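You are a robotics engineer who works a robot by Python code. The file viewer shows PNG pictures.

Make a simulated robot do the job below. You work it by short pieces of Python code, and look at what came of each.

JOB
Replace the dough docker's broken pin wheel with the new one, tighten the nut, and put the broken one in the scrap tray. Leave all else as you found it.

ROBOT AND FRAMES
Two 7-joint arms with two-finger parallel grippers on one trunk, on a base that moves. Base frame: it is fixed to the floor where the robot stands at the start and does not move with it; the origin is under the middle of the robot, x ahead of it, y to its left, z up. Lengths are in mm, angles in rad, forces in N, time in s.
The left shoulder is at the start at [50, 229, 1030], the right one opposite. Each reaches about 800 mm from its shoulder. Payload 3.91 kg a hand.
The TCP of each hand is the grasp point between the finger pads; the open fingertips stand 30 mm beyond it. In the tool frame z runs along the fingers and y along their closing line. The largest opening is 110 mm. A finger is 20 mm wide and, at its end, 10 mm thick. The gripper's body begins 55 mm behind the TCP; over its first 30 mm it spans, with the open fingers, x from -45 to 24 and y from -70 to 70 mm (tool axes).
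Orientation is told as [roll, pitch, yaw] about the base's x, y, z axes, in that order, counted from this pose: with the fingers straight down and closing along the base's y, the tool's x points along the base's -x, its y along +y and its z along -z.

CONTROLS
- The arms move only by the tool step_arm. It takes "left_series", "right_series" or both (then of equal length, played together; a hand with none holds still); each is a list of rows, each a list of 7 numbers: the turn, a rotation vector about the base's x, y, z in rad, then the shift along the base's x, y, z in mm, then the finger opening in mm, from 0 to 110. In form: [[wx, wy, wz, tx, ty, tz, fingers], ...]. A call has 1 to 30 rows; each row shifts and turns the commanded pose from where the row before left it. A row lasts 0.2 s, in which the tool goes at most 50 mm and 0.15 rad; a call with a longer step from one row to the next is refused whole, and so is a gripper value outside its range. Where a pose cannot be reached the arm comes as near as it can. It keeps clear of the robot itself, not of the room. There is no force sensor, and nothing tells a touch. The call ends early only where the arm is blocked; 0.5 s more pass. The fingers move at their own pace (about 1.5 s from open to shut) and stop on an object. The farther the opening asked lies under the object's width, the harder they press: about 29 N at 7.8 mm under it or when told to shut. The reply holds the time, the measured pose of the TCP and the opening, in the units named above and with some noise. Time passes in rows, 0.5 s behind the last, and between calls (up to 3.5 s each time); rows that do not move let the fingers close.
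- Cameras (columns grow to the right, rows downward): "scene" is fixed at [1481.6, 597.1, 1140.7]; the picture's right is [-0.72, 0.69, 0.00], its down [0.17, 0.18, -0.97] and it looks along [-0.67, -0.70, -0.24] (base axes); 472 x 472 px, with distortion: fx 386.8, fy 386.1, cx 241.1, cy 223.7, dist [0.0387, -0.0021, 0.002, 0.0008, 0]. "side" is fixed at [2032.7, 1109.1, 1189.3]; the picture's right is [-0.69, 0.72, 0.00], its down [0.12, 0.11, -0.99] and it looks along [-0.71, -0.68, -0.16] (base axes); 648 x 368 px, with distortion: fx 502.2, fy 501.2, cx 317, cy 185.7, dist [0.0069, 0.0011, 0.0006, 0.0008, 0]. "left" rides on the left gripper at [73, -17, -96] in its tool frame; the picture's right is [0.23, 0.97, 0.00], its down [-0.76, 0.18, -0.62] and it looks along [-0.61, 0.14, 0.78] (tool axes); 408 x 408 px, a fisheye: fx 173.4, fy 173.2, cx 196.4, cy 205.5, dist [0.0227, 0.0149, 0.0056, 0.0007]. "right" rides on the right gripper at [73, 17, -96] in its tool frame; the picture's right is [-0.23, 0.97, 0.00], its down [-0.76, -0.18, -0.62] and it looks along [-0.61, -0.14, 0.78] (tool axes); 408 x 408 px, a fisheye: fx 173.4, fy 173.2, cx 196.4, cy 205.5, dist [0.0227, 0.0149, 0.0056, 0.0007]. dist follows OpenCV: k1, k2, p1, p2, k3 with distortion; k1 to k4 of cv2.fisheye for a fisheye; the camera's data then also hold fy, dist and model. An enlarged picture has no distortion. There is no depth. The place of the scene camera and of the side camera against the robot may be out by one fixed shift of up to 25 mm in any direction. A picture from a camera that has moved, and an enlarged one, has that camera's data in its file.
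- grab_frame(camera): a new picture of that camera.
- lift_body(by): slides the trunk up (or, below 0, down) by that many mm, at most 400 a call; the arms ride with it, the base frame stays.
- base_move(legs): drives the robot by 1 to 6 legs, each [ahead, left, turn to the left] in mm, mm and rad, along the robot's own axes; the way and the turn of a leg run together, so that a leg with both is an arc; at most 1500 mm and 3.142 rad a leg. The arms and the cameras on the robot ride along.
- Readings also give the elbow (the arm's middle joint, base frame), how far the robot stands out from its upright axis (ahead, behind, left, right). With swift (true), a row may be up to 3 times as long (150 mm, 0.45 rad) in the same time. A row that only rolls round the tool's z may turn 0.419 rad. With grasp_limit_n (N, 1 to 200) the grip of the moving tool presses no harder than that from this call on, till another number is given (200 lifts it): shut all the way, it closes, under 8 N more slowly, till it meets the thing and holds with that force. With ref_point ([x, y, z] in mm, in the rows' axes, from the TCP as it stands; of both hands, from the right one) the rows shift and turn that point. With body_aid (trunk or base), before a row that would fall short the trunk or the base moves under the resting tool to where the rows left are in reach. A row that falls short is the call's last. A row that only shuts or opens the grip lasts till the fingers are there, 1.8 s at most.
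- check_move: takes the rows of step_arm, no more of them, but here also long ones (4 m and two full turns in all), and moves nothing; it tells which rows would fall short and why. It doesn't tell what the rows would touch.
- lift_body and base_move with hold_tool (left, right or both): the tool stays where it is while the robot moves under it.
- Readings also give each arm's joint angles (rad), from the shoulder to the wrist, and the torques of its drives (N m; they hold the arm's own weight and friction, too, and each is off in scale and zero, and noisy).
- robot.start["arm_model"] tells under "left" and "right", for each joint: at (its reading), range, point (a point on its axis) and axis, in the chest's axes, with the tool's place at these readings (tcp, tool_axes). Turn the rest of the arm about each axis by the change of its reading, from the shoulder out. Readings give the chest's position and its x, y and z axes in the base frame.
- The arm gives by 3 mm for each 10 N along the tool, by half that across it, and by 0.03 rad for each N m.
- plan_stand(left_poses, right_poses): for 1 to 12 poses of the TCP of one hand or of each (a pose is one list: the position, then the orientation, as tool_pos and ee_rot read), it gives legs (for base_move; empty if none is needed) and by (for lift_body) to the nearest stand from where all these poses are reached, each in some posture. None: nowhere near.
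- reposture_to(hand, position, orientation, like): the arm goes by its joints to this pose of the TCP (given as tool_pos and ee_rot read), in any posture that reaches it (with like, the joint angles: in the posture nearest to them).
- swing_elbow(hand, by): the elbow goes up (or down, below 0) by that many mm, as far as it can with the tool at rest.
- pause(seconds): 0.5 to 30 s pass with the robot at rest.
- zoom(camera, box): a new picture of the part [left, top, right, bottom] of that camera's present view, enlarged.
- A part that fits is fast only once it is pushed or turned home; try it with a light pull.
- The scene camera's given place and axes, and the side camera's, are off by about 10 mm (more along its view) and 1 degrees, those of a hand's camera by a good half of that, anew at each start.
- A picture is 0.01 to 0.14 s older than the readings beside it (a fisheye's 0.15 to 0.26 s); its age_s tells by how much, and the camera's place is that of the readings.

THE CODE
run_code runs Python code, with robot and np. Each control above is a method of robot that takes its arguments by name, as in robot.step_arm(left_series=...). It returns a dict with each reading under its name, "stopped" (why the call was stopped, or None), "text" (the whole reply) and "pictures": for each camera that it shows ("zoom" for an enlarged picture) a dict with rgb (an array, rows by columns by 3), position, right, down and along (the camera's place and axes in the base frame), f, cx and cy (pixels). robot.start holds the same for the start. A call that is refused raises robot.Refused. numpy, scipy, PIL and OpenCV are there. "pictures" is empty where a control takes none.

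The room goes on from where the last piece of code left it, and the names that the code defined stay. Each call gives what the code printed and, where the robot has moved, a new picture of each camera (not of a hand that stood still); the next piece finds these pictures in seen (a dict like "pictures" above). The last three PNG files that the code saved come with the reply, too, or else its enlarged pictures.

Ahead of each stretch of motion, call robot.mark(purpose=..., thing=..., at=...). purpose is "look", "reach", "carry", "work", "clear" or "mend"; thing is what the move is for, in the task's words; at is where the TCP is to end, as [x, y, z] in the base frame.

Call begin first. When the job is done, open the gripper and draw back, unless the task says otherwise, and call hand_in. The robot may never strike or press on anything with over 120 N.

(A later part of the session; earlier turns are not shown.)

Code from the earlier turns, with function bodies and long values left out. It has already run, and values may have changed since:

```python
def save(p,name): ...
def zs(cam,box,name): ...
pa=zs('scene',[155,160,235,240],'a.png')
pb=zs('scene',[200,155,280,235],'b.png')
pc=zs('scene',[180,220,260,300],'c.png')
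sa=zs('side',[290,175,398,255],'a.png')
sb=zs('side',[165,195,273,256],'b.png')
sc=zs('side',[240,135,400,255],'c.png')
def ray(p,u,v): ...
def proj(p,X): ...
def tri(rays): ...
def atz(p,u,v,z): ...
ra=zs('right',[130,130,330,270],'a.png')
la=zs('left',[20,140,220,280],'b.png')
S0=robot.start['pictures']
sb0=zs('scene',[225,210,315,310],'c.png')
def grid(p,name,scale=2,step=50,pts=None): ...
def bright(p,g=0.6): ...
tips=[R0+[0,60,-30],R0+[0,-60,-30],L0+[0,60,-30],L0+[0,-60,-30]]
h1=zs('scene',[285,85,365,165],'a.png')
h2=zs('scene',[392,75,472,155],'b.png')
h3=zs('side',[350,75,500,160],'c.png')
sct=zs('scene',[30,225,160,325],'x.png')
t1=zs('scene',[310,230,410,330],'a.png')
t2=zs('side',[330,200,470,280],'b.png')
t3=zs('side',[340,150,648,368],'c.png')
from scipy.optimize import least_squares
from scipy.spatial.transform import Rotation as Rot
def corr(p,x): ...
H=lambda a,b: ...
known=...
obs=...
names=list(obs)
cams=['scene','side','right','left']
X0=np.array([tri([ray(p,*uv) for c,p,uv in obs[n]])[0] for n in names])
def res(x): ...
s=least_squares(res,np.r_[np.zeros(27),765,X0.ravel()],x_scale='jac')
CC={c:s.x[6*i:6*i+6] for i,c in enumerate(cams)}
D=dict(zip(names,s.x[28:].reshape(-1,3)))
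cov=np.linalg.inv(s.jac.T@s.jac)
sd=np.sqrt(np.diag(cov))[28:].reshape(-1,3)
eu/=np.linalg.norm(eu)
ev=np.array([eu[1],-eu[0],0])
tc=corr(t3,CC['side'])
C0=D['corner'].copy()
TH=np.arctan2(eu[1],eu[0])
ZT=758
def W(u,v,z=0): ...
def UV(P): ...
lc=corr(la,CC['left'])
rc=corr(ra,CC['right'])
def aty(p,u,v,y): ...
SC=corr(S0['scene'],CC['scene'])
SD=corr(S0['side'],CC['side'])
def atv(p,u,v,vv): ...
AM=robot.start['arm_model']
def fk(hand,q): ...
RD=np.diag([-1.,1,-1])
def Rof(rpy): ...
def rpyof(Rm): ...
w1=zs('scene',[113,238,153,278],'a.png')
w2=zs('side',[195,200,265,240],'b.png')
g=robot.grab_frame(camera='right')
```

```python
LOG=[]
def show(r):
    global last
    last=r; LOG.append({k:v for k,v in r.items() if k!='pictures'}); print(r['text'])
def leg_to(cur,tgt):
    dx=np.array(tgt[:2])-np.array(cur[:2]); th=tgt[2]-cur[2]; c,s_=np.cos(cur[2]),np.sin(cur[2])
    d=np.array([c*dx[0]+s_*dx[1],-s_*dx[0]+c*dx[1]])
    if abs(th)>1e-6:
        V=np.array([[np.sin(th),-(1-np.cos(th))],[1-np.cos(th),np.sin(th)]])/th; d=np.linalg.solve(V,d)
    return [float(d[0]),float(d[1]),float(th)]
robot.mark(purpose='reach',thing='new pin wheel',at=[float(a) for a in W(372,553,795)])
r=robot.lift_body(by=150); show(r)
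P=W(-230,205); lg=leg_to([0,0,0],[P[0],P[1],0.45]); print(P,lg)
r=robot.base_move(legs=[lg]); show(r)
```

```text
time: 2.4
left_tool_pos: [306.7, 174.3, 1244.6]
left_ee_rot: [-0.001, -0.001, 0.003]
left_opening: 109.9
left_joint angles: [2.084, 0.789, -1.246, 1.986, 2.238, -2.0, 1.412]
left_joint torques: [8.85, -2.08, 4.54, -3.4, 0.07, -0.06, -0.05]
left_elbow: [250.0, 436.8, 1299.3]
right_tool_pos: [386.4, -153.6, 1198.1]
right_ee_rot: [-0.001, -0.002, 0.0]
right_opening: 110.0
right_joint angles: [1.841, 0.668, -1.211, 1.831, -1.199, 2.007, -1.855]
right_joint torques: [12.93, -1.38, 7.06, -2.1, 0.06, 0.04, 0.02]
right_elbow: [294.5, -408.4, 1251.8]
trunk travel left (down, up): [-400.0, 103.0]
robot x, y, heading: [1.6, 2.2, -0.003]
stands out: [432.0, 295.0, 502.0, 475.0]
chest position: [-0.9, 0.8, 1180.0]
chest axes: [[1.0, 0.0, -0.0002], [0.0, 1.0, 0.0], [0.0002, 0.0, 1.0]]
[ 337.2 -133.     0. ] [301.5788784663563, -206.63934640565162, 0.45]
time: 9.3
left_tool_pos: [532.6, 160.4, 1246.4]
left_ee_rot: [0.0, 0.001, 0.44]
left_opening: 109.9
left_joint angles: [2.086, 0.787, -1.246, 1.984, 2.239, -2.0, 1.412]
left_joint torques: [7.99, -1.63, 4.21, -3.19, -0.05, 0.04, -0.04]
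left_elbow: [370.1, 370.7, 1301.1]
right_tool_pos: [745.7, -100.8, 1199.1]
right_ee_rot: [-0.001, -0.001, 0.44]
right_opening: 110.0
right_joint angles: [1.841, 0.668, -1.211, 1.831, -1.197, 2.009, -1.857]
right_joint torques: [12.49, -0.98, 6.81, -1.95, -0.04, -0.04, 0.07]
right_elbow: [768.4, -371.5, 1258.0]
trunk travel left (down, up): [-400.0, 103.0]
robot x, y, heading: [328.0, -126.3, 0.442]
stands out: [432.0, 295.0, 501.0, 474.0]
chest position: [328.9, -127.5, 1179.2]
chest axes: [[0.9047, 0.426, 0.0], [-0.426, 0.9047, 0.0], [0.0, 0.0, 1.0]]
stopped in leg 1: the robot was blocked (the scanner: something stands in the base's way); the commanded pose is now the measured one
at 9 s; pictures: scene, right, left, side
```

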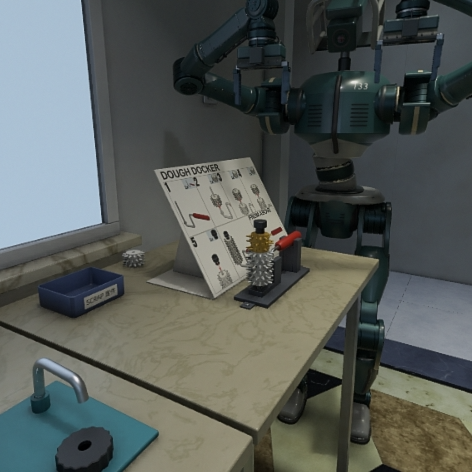

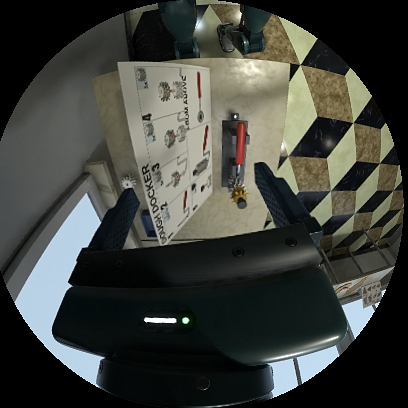

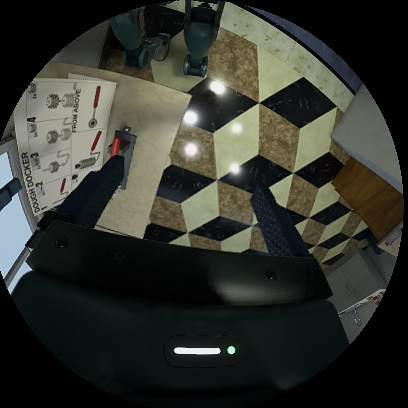

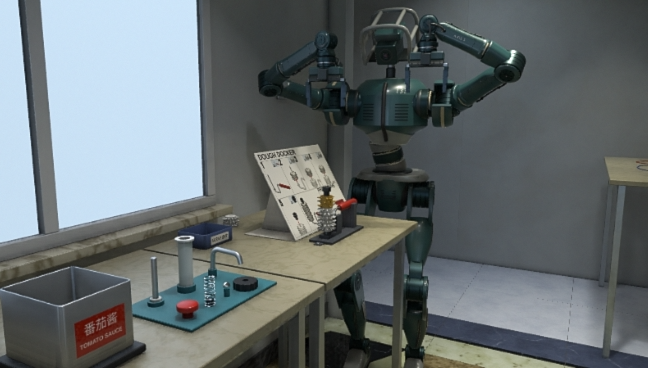

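```python
r1=zs('right',[200,100,280,220],'a.png'); r2=zs('right',[85,145,165,225],'b.png'); r3=zs('right',[85,50,305,250],'c.png')
grid(bright(r1,.8),'a.png',2); grid(bright(r2,.8),'b.png',2); grid(bright(r3,.8),'c.png',2)
seen1=dict(seen)
print(UV(last['chest position']))
```

```text
[-236.6  197.5 1179.2]
at 9 s; pictures: a.png, b.png, c.png
```

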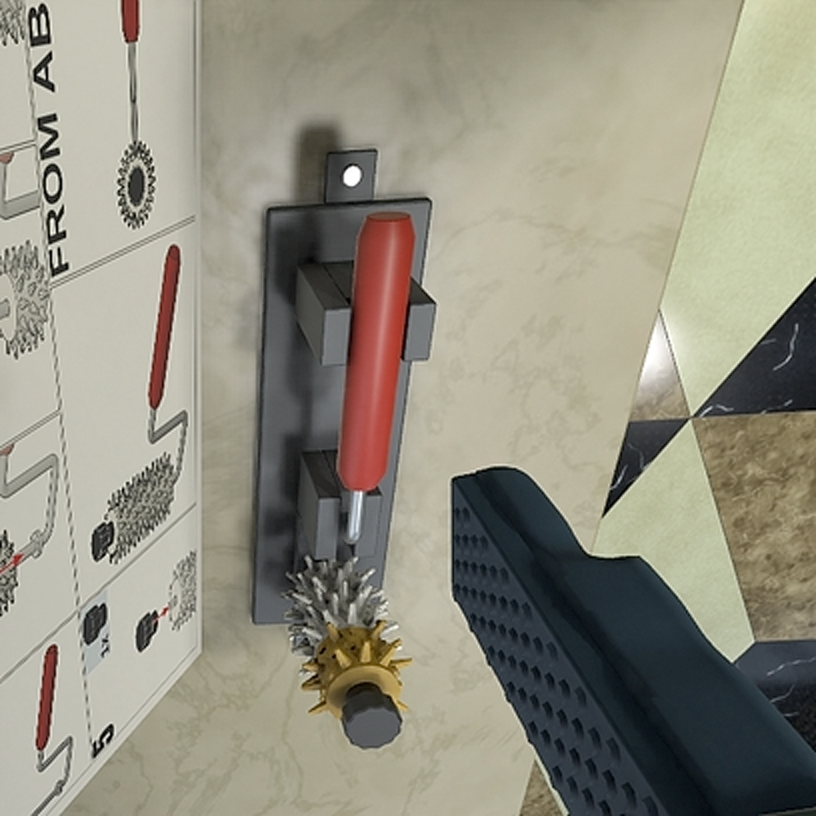

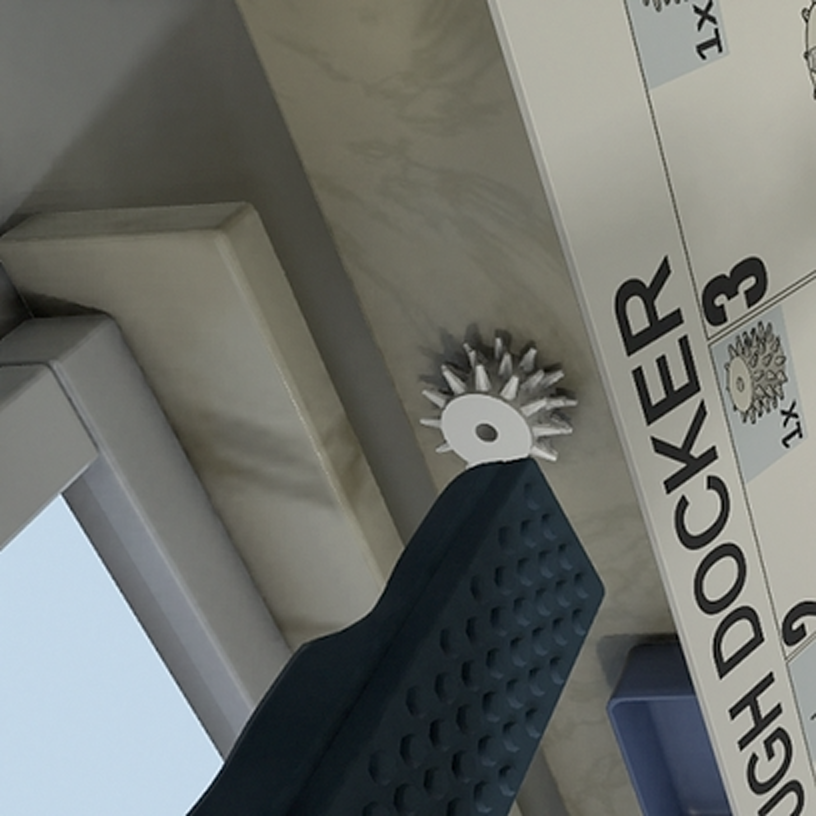

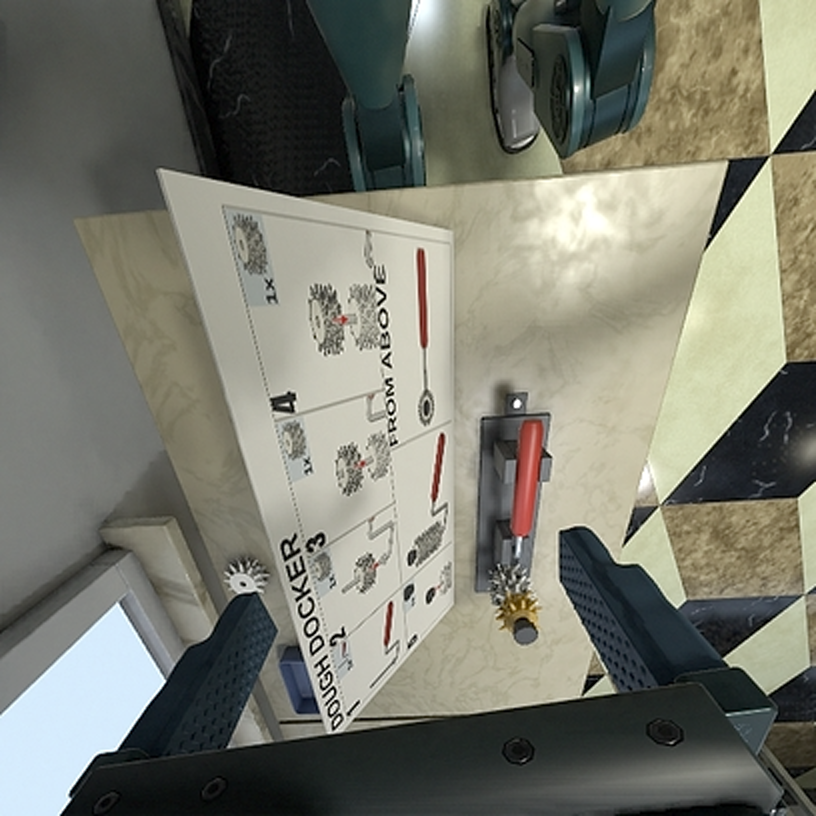

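```python
def corrh(p,x):
    q=dict(p); Rc=np.array([p['right'],p['down'],p['along']]).T
    q['position']=np.array(p['position'])+Rc@x[:3]
    Rn=Rc@Rot.from_rotvec(x[3:6]).as_matrix()
    q['right'],q['down'],q['along']=Rn[:,0],Rn[:,1],Rn[:,2]
    return q
def cfix(c,p,C=None):
    C=CC if C is None else C
    return corr(p,C[c]) if c in('scene','side') else corrh(p,C[c])
def toolpt(rd,hand,t): return np.array(rd[hand+'_tool_pos'])+Rof(rd[hand+'_ee_rot'])@np.array(t,float)
CAMT={'left':(np.array([73,-17,-96.]),),'right':(np.array([73,17,-96.]),)}
for hnd in('left','right'):
    p=seen[hnd]; Rt=Rof(last[hnd+'_ee_rot']); print(hnd,Rt.T@(p['position']-np.array(last[hnd+'_tool_pos'])), np.round(Rt.T@np.array([p['right'],p['down'],p['along']]).T,4).tolist())
obs['nut'].append(('right',r1,H(373,721))); obs['tab2'].append(('right',r1,H(352,175)))
obs['wheel']=[('scene',w1,H(476,330)),('side',w2,H(659,295)),('right',r2,H(486,432))]
obs['sill'].append(('right',r2,H(228,234))); obs['tr2'].append(('right',r2,H(607,698)))
obs['corner'].append(('right',r3,H(728,160))); obs['cornerR'].append(('right',r3,H(74,218))); obs['cardTR'].append(('right',r3,H(158,168))); obs['cardF'].append(('right',r3,H(456,605)))
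rd1=last
known2=[('right',r1,H(452,477),toolpt(rd1,'right',[10,55,30]),4),('right',r1,H(453,597),toolpt(rd1,'right',[-10,55,30]),4),
        ('right',r2,H(530,458),toolpt(rd1,'right',[10,-55,30]),4),('right',r2,H(606,592),toolpt(rd1,'right',[-10,-55,30]),4)]
KN=[k+(1.5,) for k in known]+known2
def bundle(verbose=True):
    global CC,D,ZT
    names=list(obs); X0=np.array([D[n] if n in D else tri([ray(cfix(c,p),*uv) for c,p,uv in obs[n]])[0] for n in names])
    def res(x):
        C={c:x[6*i:6*i+6] for i,c in enumerate(cams)}; sh=x[24:27]; zt=x[27]; X=x[28:].reshape(-1,3); r=[]
        for c in cams:
            if c in('scene','side'): r+=list((C[c][:3]-sh)/8)+list(C[c][3:]/0.012)
            else: r+=list(C[c][:3]/4)+list(C[c][3:]/0.007)
        r+=list(sh/12)
        for c,p,uv,P,sg in KN: r+=list((proj(cfix(c,p,C),P)-uv)/sg)
        for n,P in zip(names,X):
            for c,p,uv in obs[n]:
                sg=max(1.2,p['f']*(0.002 if c in('left','right') else 0.0006))
                r+=list((proj(cfix(c,p,C),P)-uv)/sg)
            if n in('corner','cornerR','cardF','cardB','corner2'): r.append((P[2]-zt)/1)
            if n in('bolt','tab2'): r.append((P[2]-zt-5)/2)
        Dd=dict(zip(names,X))
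        r+=[(Dd['tr1'][2]-Dd[k][2])/.5 for k in('tr2','tr3','tr4')]+[(Dd['cardTL'][2]-Dd['cardTR'][2])/.5,(Dd['bolt'][2]-Dd['tab2'][2])/.3]
        e=Dd['corner2']-Dd['corner'];e/=np.linalg.norm(e); r.append(e@(Dd['cornerR']-Dd['corner'])/3)
        return np.array(r)
    s=least_squares(res,np.r_[np.concatenate([CC[c] for c in cams]),np.zeros(3),ZT,X0.ravel()],x_scale='jac',loss='soft_l1',f_scale=1.5)
    CC={c:s.x[6*i:6*i+6] for i,c in enumerate(cams)}; ZT=s.x[27]; D=dict(zip(names,s.x[28:].reshape(-1,3)))
    sd=np.sqrt(np.diag(np.linalg.inv(s.jac.T@s.jac)))[28:].reshape(-1,3)
    for c in cams: print(c,CC[c][:3],np.round(np.degrees(CC[c][3:]),2).tolist())
    print('cost',s.cost,'zt',ZT)
    for n,q in zip(names,sd): print(n,D[n],q,'uv',UV(D[n])[:2],'res',[round(float(np.linalg.norm(proj(cfix(c,p),D[n])-uv)),1) for c,p,uv in obs[n]])
    print([round(float(np.linalg.norm(proj(cfix(c,p),P)-uv)),1) for c,p,uv,P,sg in KN])
CC['left']=np.zeros(6);CC['right']=np.zeros(6)
bundle()
```

```text
left [ 72.9 -17.5 -96. ] [[0.2288, -0.7603, -0.6079], [0.9735, 0.1798, 0.1415], [0.0017, -0.6242, 0.7814]]
right [ 73.1  17.8 -95.3] [[-0.2282, -0.7625, -0.6055], [0.9736, -0.1802, -0.1401], [-0.0022, -0.6215, 0.7834]]
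scene [  1.3  -0.4 -30.5] [-0.03, 0.21, -0.1]
side [-12.2 -10.5 -18.6] [0.01, 0.13, 0.33]
right [ 2.9  0.3 -7.4] [0.2, -0.03, -0.64]
left [1.4 1.2 2.1] [-0.05, 0.36, -0.0]
cost 22.1358574802799 zt 758.273588457317
nut [923.7  71.7 925.9] [1.9 1.9 1.4] uv [389.8 163.5] res [0.3, 0.5, 0.3]
bolt [972.2  84.  763.2] [3.  3.2 1.7] uv [439.9 164.6] res [0.1, 0.2]
corner [504.5 128.1 758. ] [1.7 1.2 1.1] uv [ 0.7 -2.2] res [0.4, 0.5, 0.3, 0.8, 0.8]
cornerR [ 667.5 -444.   757.9] [2.5 3.  1.7] uv [  5.8 592.6] res [5.5, 0.1, 0.8]
tab2 [721.8  14.4 763.1] [1.7 1.9 1.8] uv [180.  165.1] res [1.9, 1.0, 1.0]
cardTL [1040.7 -127.8 1023.2] [5.8 8.8 1.2] uv [449.5 387. ] res [0.6, 1.0]
cardTR [ 641.8 -240.2 1023.4] [1.2 1.4 1.1] uv [ 35.2 389.3] res [0.6, 0.5, 0.6]
cardF [1003.4   18.   759.5] [2.6 3.2 1.8] uv [452.4 236.5] res [0.4, 0.9, 2.3]
cardB [1054.9 -167.7  758.4] [2.6 4.3 1.6] uv [452.6 429.2] res [0.2, 0.5]
wheel [1018.1 -291.2  795.1] [1.7 2.4 1.7] uv [384.3 538.5] res [0.4, 0.7, 0.7]
tr1 [1272.4 -203.   803.4] [2.  3.7 1.9] uv [652.9 521.1] res [0.1, 0.3]
tr2 [1153.3 -237.6  803.3] [1.8 2.7 1.8] uv [528.9 522.7] res [0.3, 0.3, 0.4]
tr3 [1125.2 -135.8  803.5] [2.2 3.4 1.9] uv [528.9 417.1] res [0.3, 0.5]
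tr4 [1245.   -99.9  803.6] [2.  3.5 1.9] uv [654.  414.4] res [0.7, 1.3]
sill [ 942.9 -378.1  808.3] [1.7 2.5 1.6] uv [288.8 602.3] res [0.3, 1.0, 0.8]
corner2 [1196.7  326.6  757.9] [3.  3.  1.7] uv [720.8  -9.6] res [0.5, 1.4]
[1.0, 0.9, 1.1, 1.3, 0.8, 0.2, 0.4, 1.0, 3.0, 2.7, 2.8, 2.7]
at 9 s; pictures: none, as the robot has not moved
```

```python
CMD={}
def sync(hand,rd=None):
    rd=rd or last
    CMD[hand]=[np.array(rd[hand+'_tool_pos'],float),Rof(rd[hand+'_ee_rot']),CMD[hand][2] if hand in CMD else 110.]
def Ryaw(y,pitch=0.): return Rof([0,pitch,y])
def path(hand,wps,Rend=None,op=None,step=38.,rstep=0.13,rad=60.,n=None,rspan=(0,1),ospan=(0,1),rv=None,start=None,ease=True):
    p0,R0_,o0=start if start is not None else CMD[hand]
    pts=[p0]+[np.array(w,float) for w in wps]
    dense=[pts[0]]
    for i in range(1,len(pts)-1):
        a,b,c=pts[i-1],pts[i],pts[i+1]; rr=rad[i-1] if hasattr(rad,'__len__') else rad
        la_=np.linalg.norm(b-a); lc_=np.linalg.norm(c-b)
        ra_=min(rr,la_*(.5 if i>1 else .95)); rc_=min(rr,lc_*(.5 if i<len(pts)-2 else .95))
        A=b+(a-b)/la_*ra_; B=b+(c-b)/lc_*rc_
        for t in np.linspace(0,1,15): dense.append((1-t)**2*A+2*t*(1-t)*b+t*t*B)
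    dense.append(pts[-1]); dense=np.array(dense)
    sl=np.r_[0,np.cumsum(np.linalg.norm(np.diff(dense,axis=0),axis=1))]; L=sl[-1]
    if rv is None: rv=np.zeros(3) if Rend is None else Rot.from_matrix(Rend@R0_.T).as_rotvec()
    rv=np.array(rv,float); ang=np.linalg.norm(rv)
    def prof(n):
        w=np.ones(n)
        if ease and n>=4: w[0]=w[-1]=.4; w[1]=w[-2]=min(w[1],.8)
        return np.r_[0,np.cumsum(w)/w.sum()]
    if n is None:
        n=1
        while True:
            d=np.diff(prof(n)).max()
            if d*L<=step and d*ang/(rspan[1]-rspan[0])<=rstep: break
            n+=1
    S=prof(n); sp=lambda s,ab:np.clip((s-ab[0])/(ab[1]-ab[0]),0,1)
    P=np.array([[np.interp(s*L,sl,dense[:,k]) for k in range(3)] for s in S]) if L>1e-9 else np.repeat(p0[None],n+1,0)
    o1=o0 if op is None else op; rows=[]
    for i in range(1,n+1):
        dr=rv*(sp(S[i],rspan)-sp(S[i-1],rspan))
        o=o0+(o1-o0)*sp(S[i],ospan)
        rows.append([*map(float,dr),*map(float,P[i]-P[i-1]),float(o)])
    return rows
def endof(hand,rows,start=None):
    p,Rm,o=start if start is not None else CMD[hand]; p=p.copy()
    for w in rows: Rm=Rot.from_rotvec(w[:3]).as_matrix()@Rm; p=p+np.array(w[3:6]); o=w[6]
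    return [p,Rm,o]
def pad(hand,rows,n,front=0):
    o0=CMD[hand][2]; rows=[[0,0,0,0,0,0,o0]]*front+rows
    return rows+[[0,0,0,0,0,0,rows[-1][6] if rows else o0]]*(n-len(rows))
def brief(r,hands=('left','right')):
    global last
    last=r; LOG.append({k:v for k,v in r.items() if k!='pictures'})
    for h in hands:
        if h+'_tool_pos' in r:
            print(h,'t',r['time'],'pos',r[h+'_tool_pos'],'uv',UV(r[h+'_tool_pos'])[:2],'rot',r[h+'_ee_rot'],'op',r[h+'_opening'],'err',np.array(r[h+'_tool_pos'])-CMD[h][0])
            print('   q',r[h+'_joint angles'],'tau',r[h+'_joint torques'],'elbow uv',UV(r[h+'_elbow']))
    if r['stopped']: print('STOPPED',r['stopped'])
def go(left=None,right=None,**kw):
    a={}
    if left is not None and right is not None:
        n=max(len(left),len(right)); left=pad('left',left,n); right=pad('right',right,n)
    if left is not None: a['left_series']=left
    if right is not None: a['right_series']=right
    r=robot.step_arm(**a,**kw); hs=[]
    for h,rows in(('left',left),('right',right)):
        if rows is not None: CMD[h]=endof(h,rows); hs.append(h)
    brief(r,hs)
    if r['stopped']:
        print(r['text'])
        for h in hs: sync(h,r)
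    return r
sync('left');sync('right')
WH=D['wheel'].copy()
yw=TH-np.pi/2+0.2
rows=path('right',[[WH[0],WH[1],1130],[WH[0],WH[1],880]],Ryaw(yw),op=84,rad=90,rspan=(0,.85),step=40)
print(len(rows)); 
st=CMD['right']
for i in range(1,len(rows)+1): print(UV(endof('right',rows[:i])[0]),end=' ')
print()
print(robot.check_move(right_series=rows+[[0,0,0,0,0,-87,84]])['text'])
```

```text
16
[ 182.1  294.3 1195.9] [ 201.7  317.9 1189.5] [ 226.1  347.4 1181.6] [ 250.5  376.9 1173.6] [ 274.9  406.4 1165.7] [ 299.4  435.9 1157.7] [ 323.8  465.4 1149.7] [ 347.6  494.1 1138.5] [ 367.9  518.6 1116.2] [ 380.3  533.6 1082.7] [ 384.2  538.3 1044.3] [ 384.3  538.5 1005.1] [384.3 538.5 966. ] [384.3 538.5 926.9] [384.3 538.5 895.6] [384.3 538.5 880. ] 
every row is in reach
at 9 s; pictures: scene, side
```

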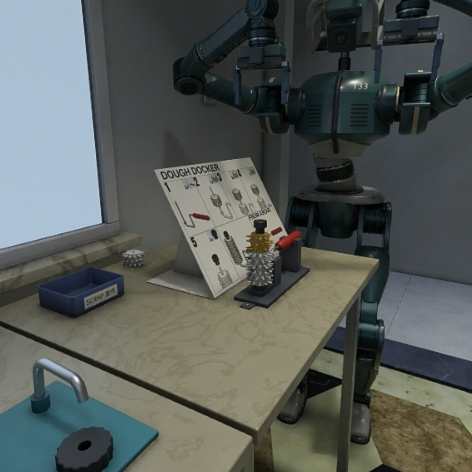

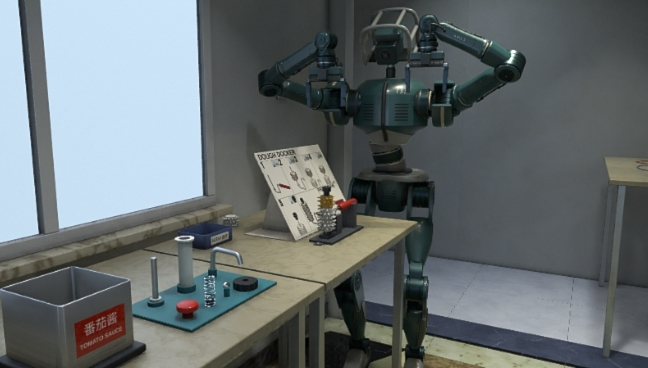

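```python
robot.mark(purpose='reach',thing='new pin wheel',at=[float(WH[0]),float(WH[1]),793.])
r=go(right=rows)
```

```text
right t 13.1 pos [1016.4, -292.7, 878.6] uv [382.3 539.5] rot [0.001, -0.001, -1.099] op 84.2 err [-1.7 -1.5 -1.4]
   q [1.492, 0.873, -1.836, 1.0, -1.436, 1.269, -1.487] tau [15.39, 1.04, 6.35, -0.93, -0.1, -0.02, 0.11] elbow uv [ 100.4  601.3 1153.9]
at 13 s; pictures: scene, right, side
```

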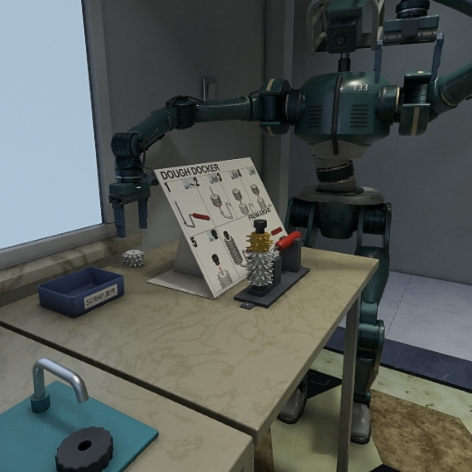

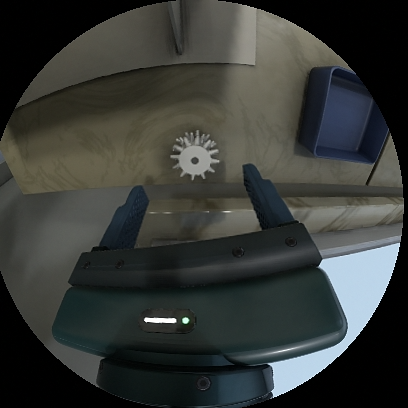

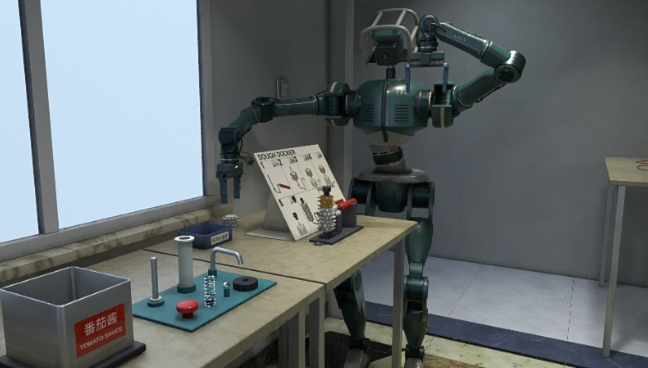

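```python
rd2=last
r4=zs('right',[160,122,230,192],'a.png'); r5=zs('right',[120,110,280,270],'b.png'); s5=zs('scene',[95,195,175,275],'c.png')
grid(bright(r4,.8),'a.png',2); grid(bright(r5,.6),'b.png',2,pts=[proj(cfix('right',r5),toolpt(rd2,'right',[a,b,30])) for a in(-10,10) for b in(-42,42)]); grid(bright(s5,.6),'c.png',2,pts=[proj(cfix('scene',s5),toolpt(rd2,'right',[0,b,30])) for b in(-47,47)])
print(r4['position'],seen['right']['position'])
```

```text
[ 999.5 -217.2  974.4] [ 999.5 -217.2  974.4]
at 13 s; pictures: a.png, b.png, c.png
```

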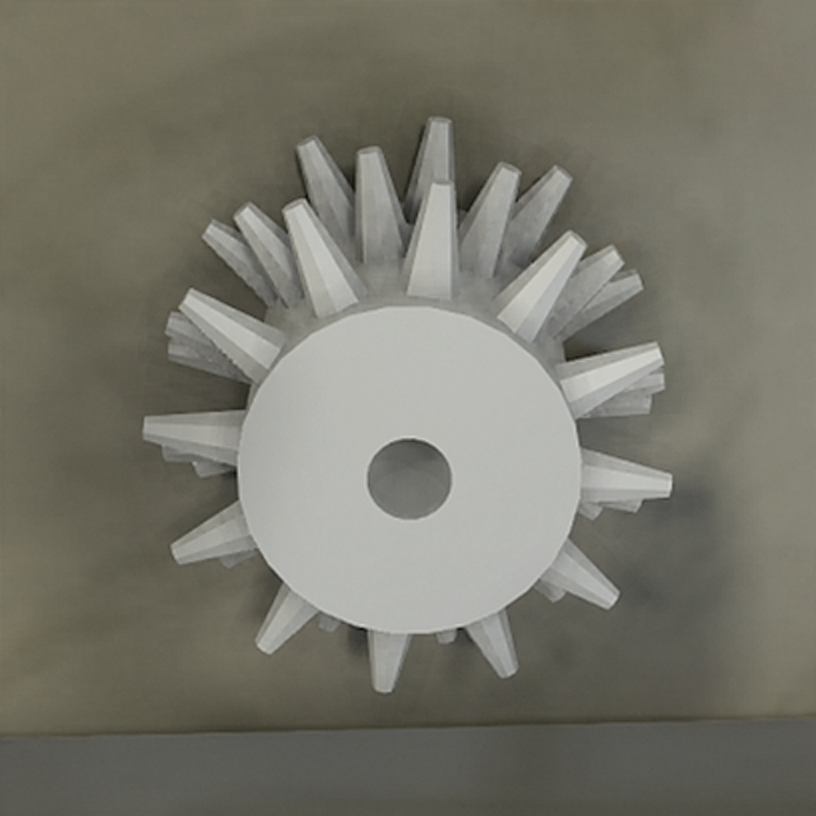

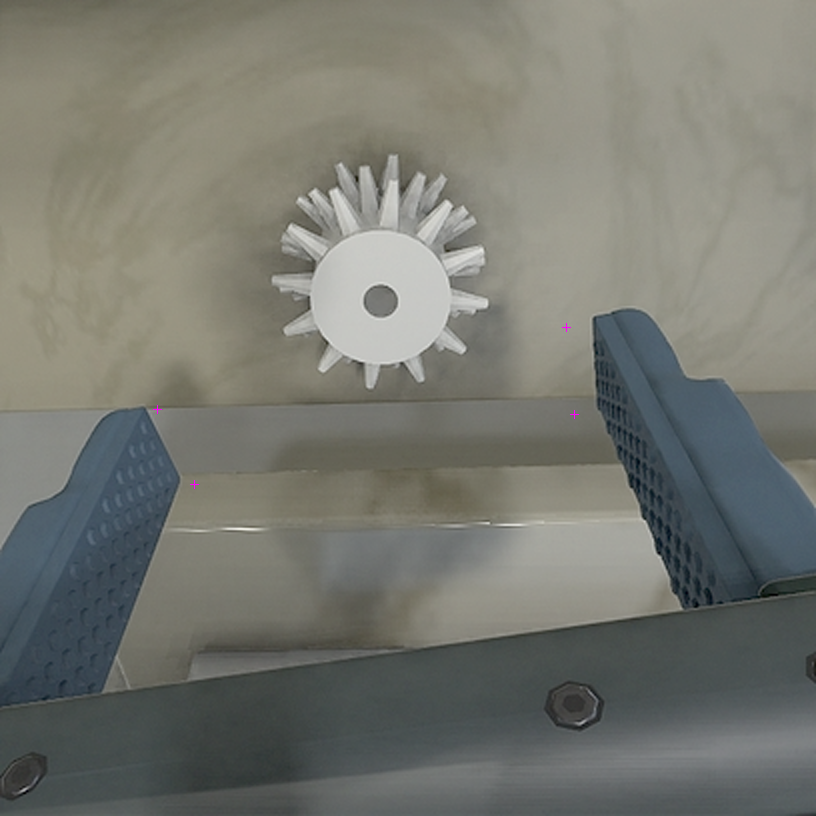

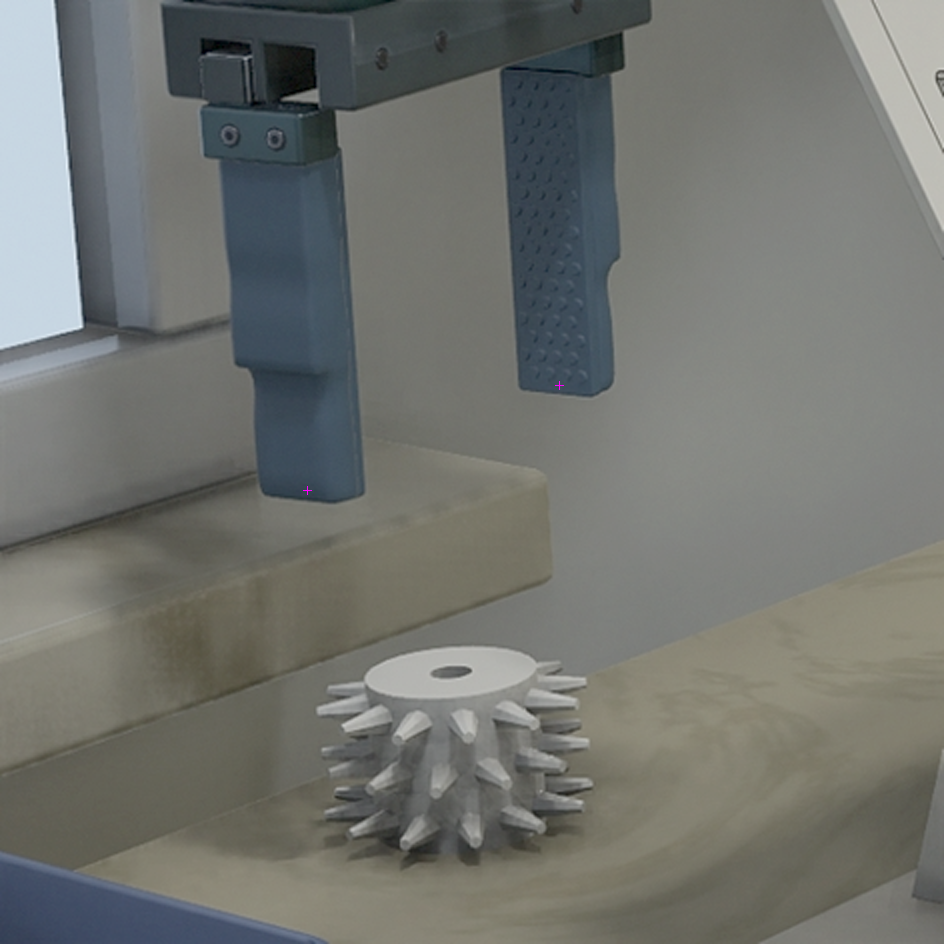

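```python
r=robot.pause(seconds=0.5); brief(r,['right']); rd2=r
r4=zs('right',[160,122,230,192],'a.png'); r5=zs('right',[120,110,280,270],'b.png'); s5=zs('scene',[95,195,175,275],'c.png')
grid(bright(r4,.8),'a.png',2); grid(bright(r5,.6),'b.png',2,pts=[proj(cfix('right',r5),toolpt(rd2,'right',[a,b,30])) for a in(-10,10) for b in(-42,42)]); grid(bright(s5,.6),'c.png',2,pts=[proj(cfix('scene',s5),toolpt(rd2,'right',[0,b,30])) for b in(-47,47)])
print({k:v for k,v in r5.items() if k!='rgb'})
```

```text
right t 13.6 pos [1016.4, -292.8, 878.8] uv [382.3 539.6] rot [0.001, -0.001, -1.099] op 84.2 err [-1.7 -1.6 -1.2]
   q [1.492, 0.873, -1.836, 1.0, -1.436, 1.269, -1.487] tau [15.15, 0.93, 6.44, -1.15, -0.03, -0.05, 0.05] elbow uv [ 100.4  601.3 1153.9]
{'position': array([ 999.5, -217.2,  974.6]), 'right': array([1. , 0.2, 0. ]), 'down': array([ 0.2, -0.8,  0.6]), 'along': array([ 0.2, -0.6, -0.8]), 'f': 371.5, 'cx': 193.2, 'cy': 248.4, 'age_s': 0.252}
at 14 s; pictures: scene, side, a.png, b.png, c.png
```

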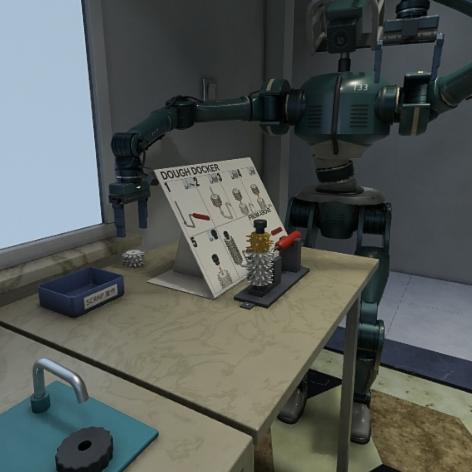

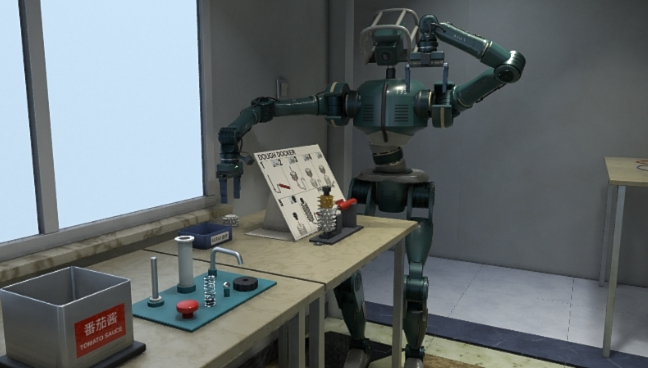

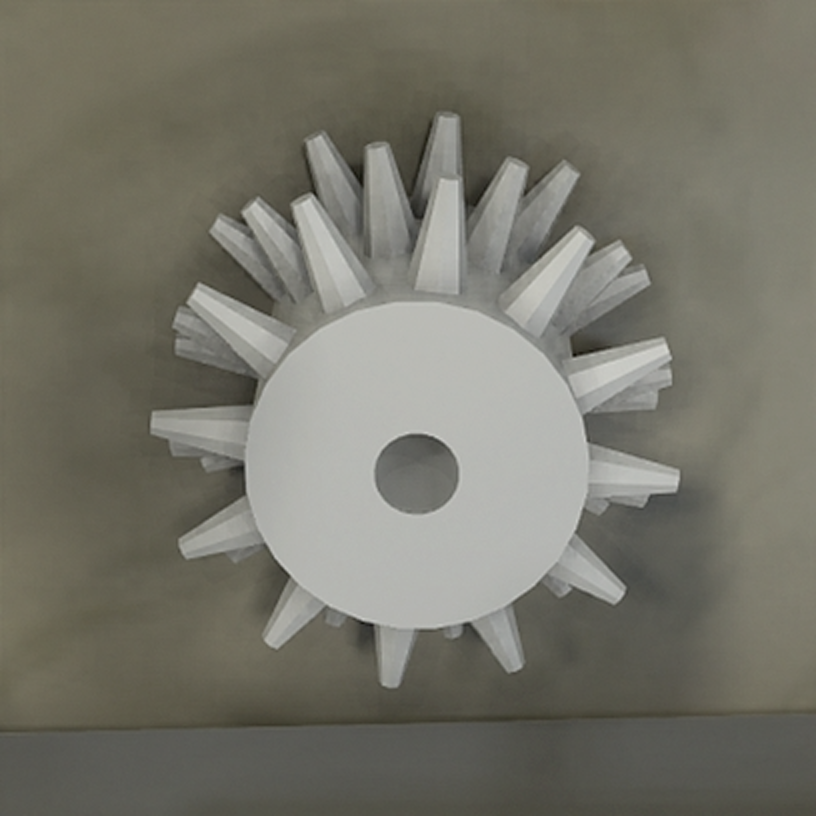

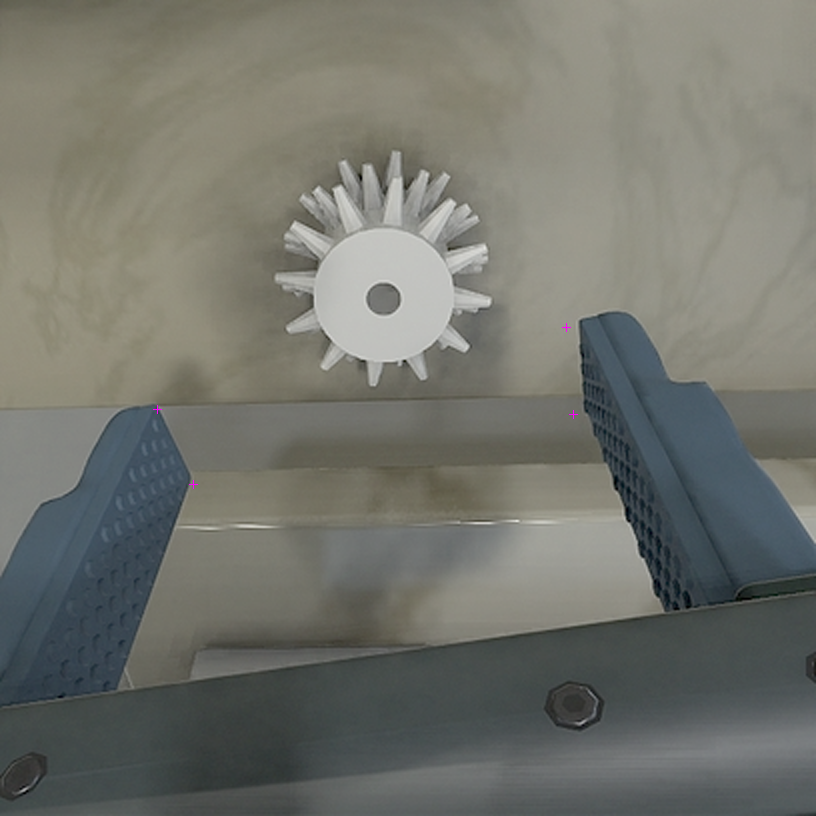

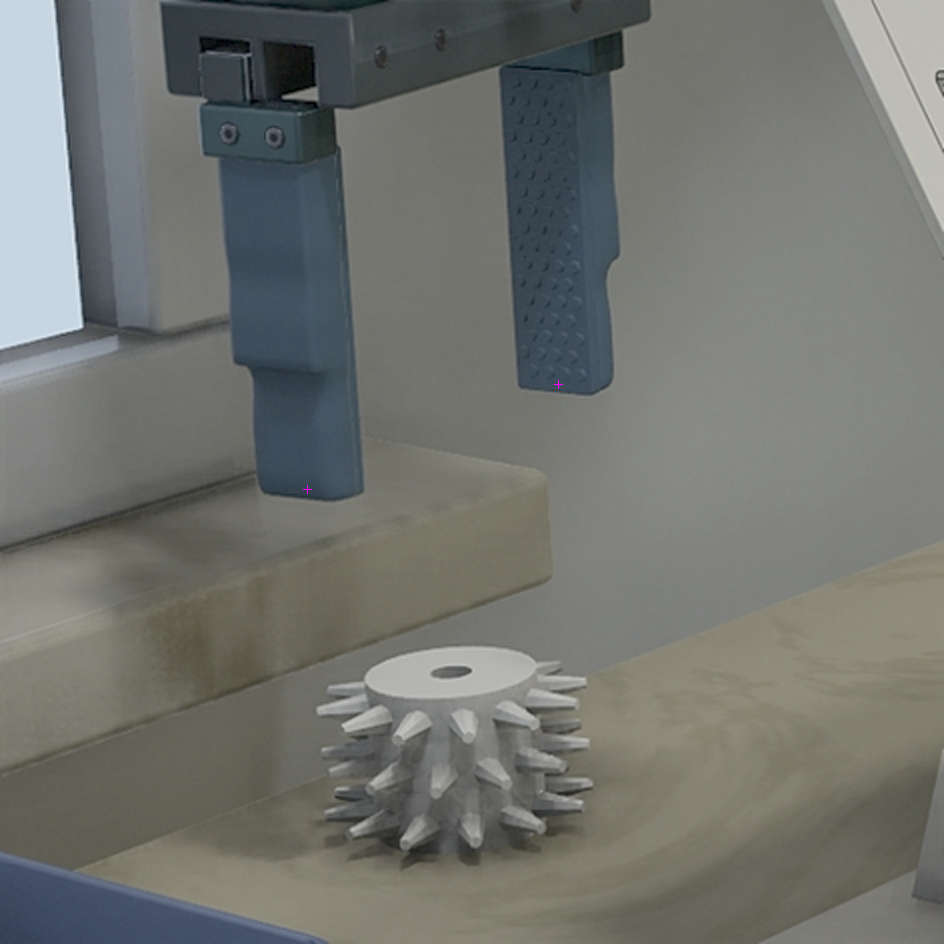

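```python
obs['wheel'].append(('right',r4,H(416.5,474)))
o=42.1
KN+= [('right',r5,H(580,320),toolpt(rd2,'right',[10,o,30]),2),('right',r5,H(585,408),toolpt(rd2,'right',[-10,o,30]),2),
      ('right',r5,H(157,405),toolpt(rd2,'right',[10,-o,30]),2),('right',r5,H(191,478),toolpt(rd2,'right',[-10,-o,30]),2),
      ('scene',s5,H(310,495),toolpt(rd2,'right',[0,o+5,30]),1.5),('scene',s5,H(564,389),toolpt(rd2,'right',[0,-o-5,30]),1.5)]
bundle()
WH=D['wheel']; c4=cfix('right',r4)
for nm,pts,dz in [('rim',[(246,462),(589,468),(417,301),(417,629)],0),('hole',[(374,474),(459,474)],0),('pins',[(151,422),(680,479),(450,177),(390,686),(666,348),(183,548),(620,595),(195,293)],-6)]:
    for uv in pts:
        q=atz(c4,*H(*uv),WH[2]+dz)-WH; print(nm,round(np.hypot(*q[:2]),1),round(np.degrees(np.arctan2(q[1],q[0]))%30,1))
```

```text
scene [  2.7  -1.7 -29.6] [-0.07, 0.15, -0.18]
side [-10.  -12.6 -17.6] [-0.03, 0.07, 0.24]
right [ 2.4  0.8 -6.5] [0.17, -0.04, -0.64]
left [1.1 1.6 2.3] [-0.1, 0.36, -0.01]
cost 29.152025528744467 zt 758.5860034115121
nut [924.4  71.  926.5] [1.6 1.4 0.8] uv [390.3 164.5] res [0.2, 0.4, 0.3]
bolt [972.7  82.6 763.4] [2.6 2.6 1.5] uv [439.9 166.1] res [0.1, 0.3]
corner [505.8 127.8 758.1] [1.5 1.  0.8] uv [ 1.9 -1.6] res [0.3, 0.8, 0.9, 0.9, 1.2]
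cornerR [ 668.7 -444.3  758.2] [2.1 2.4 1.5] uv [  6.8 593.2] res [5.6, 0.1, 1.0]
tab2 [723.2  13.9 763.4] [1.5 1.5 1.5] uv [181.2 166. ] res [2.3, 0.8, 1.0]
cardTL [1040.5 -129.7 1023.9] [4.8 7.4 0.8] uv [448.8 388.8] res [0.5, 0.9]
cardTR [ 643.  -239.7 1024.1] [0.9 1.  0.7] uv [ 36.4 389.1] res [0.6, 0.6, 1.0]
cardF [1004.1   16.7  760. ] [2.3 2.7 1.5] uv [452.6 237.9] res [0.4, 0.9, 2.6]
cardB [1054.9 -169.8  758.8] [2.2 3.4 1.4] uv [452.1 431.2] res [0.3, 0.9]
wheel [1018.9 -291.4  796.2] [0.5 0.6 0.8] uv [385.1 538.9] res [0.1, 0.5, 0.3, 0.0]
tr1 [1273.  -204.3  804.6] [1.1 2.7 1. ] uv [653.1 522.5] res [0.1, 0.3]
tr2 [1154.1 -238.   804.5] [0.9 1.6 0.9] uv [529.6 523.4] res [0.1, 0.6, 0.8]
tr3 [1126.1 -136.4  804.6] [1.6 2.8 1.1] uv [529.6 418. ] res [0.3, 0.5]
tr4 [1245.9 -101.   804.7] [1.2 2.7 1.1] uv [654.5 415.7] res [0.7, 1.3]
sill [ 943.8 -377.9  809.4] [1.  1.4 1. ] uv [289.6 602.4] res [0.5, 1.2, 1.1]
corner2 [1197.8  325.3  758.3] [2.5 2.4 1.5] uv [721.5  -8. ] res [0.5, 1.3]
[1.0, 0.5, 1.1, 1.2, 0.7, 0.2, 0.5, 0.9, 3.0, 2.8, 6.0, 3.8, 4.7, 3.8, 0.5, 2.4, 0.5, 1.0]
rim 18.1 10.1
rim 18.4 16.4
rim 18.3 13.9
rim 18.5 14.3
hole 4.5 14.4
hole 4.5 14.3
pins 28.9 7.8
pins 29.2 8.1
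pins 28.7 7.5
pins 29.5 7.9
pins 28.6 7.7
pins 28.9 7.7
pins 29.0 7.8
pins 28.6 7.6
at 14 s; pictures: none, as the robot has not moved
```

```python
def aim(hand,P):
    "commanded position that should give measured position P"
    return np.array(P,float)-(np.array(last[hand+'_tool_pos'])-CMD[hand][0])
def hold(hand,n=1,op=None): return [[0,0,0,0,0,0,float(CMD[hand][2] if op is None else op)]]*n
def setop(rows,op,frm=0): return [w[:6]+[float(op)] if i>=frm else w for i,w in enumerate(rows)]
T=aim('right',[WH[0],WH[1],792.5])
rows=path('right',[[T[0],T[1],850],T],Ryaw(-1.042),step=25,rad=15,rspan=(0,.5))
r=go(right=rows)
r=go(right=hold('right',1,0)+hold('right',2,0),grasp_limit_n=15)
rd3=last
r6=zs('right',[140,135,260,255],'a.png'); s6=zs('scene',[95,215,175,295],'b.png')
grid(bright(r6,.8),'a.png',2); grid(bright(s6,.6),'b.png',2)
```

```text
right t 15.2 pos [1022.0, -287.1, 822.5] uv [389.2 535.6] rot [0.081, 0.002, -1.046] op 82.9 err [ 1.3  2.6 28.8]
   q [1.342, 0.808, -1.801, 0.873, -1.424, 1.093, -1.606] tau [-8.05, -3.56, -4.32, 0.47, -0.33, -0.28, 0.26] elbow uv [ 105.9  583.4 1121.1]
right t 20.7 pos [1032.2, -281.6, 825.4] uv [400.5 533. ] rot [0.078, 0.003, -1.047] op 16.2 err [11.5  8.1 31.7]
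   q [1.346, 0.773, -1.791, 0.815, -1.415, 1.112, -1.628] tau [-17.48, 1.38, -9.02, 2.37, 0.28, 4.27, 0.22] elbow uv [ 114.8  573.4 1118.8]
at 21 s; pictures: scene, right, left, side, a.png, b.png
```

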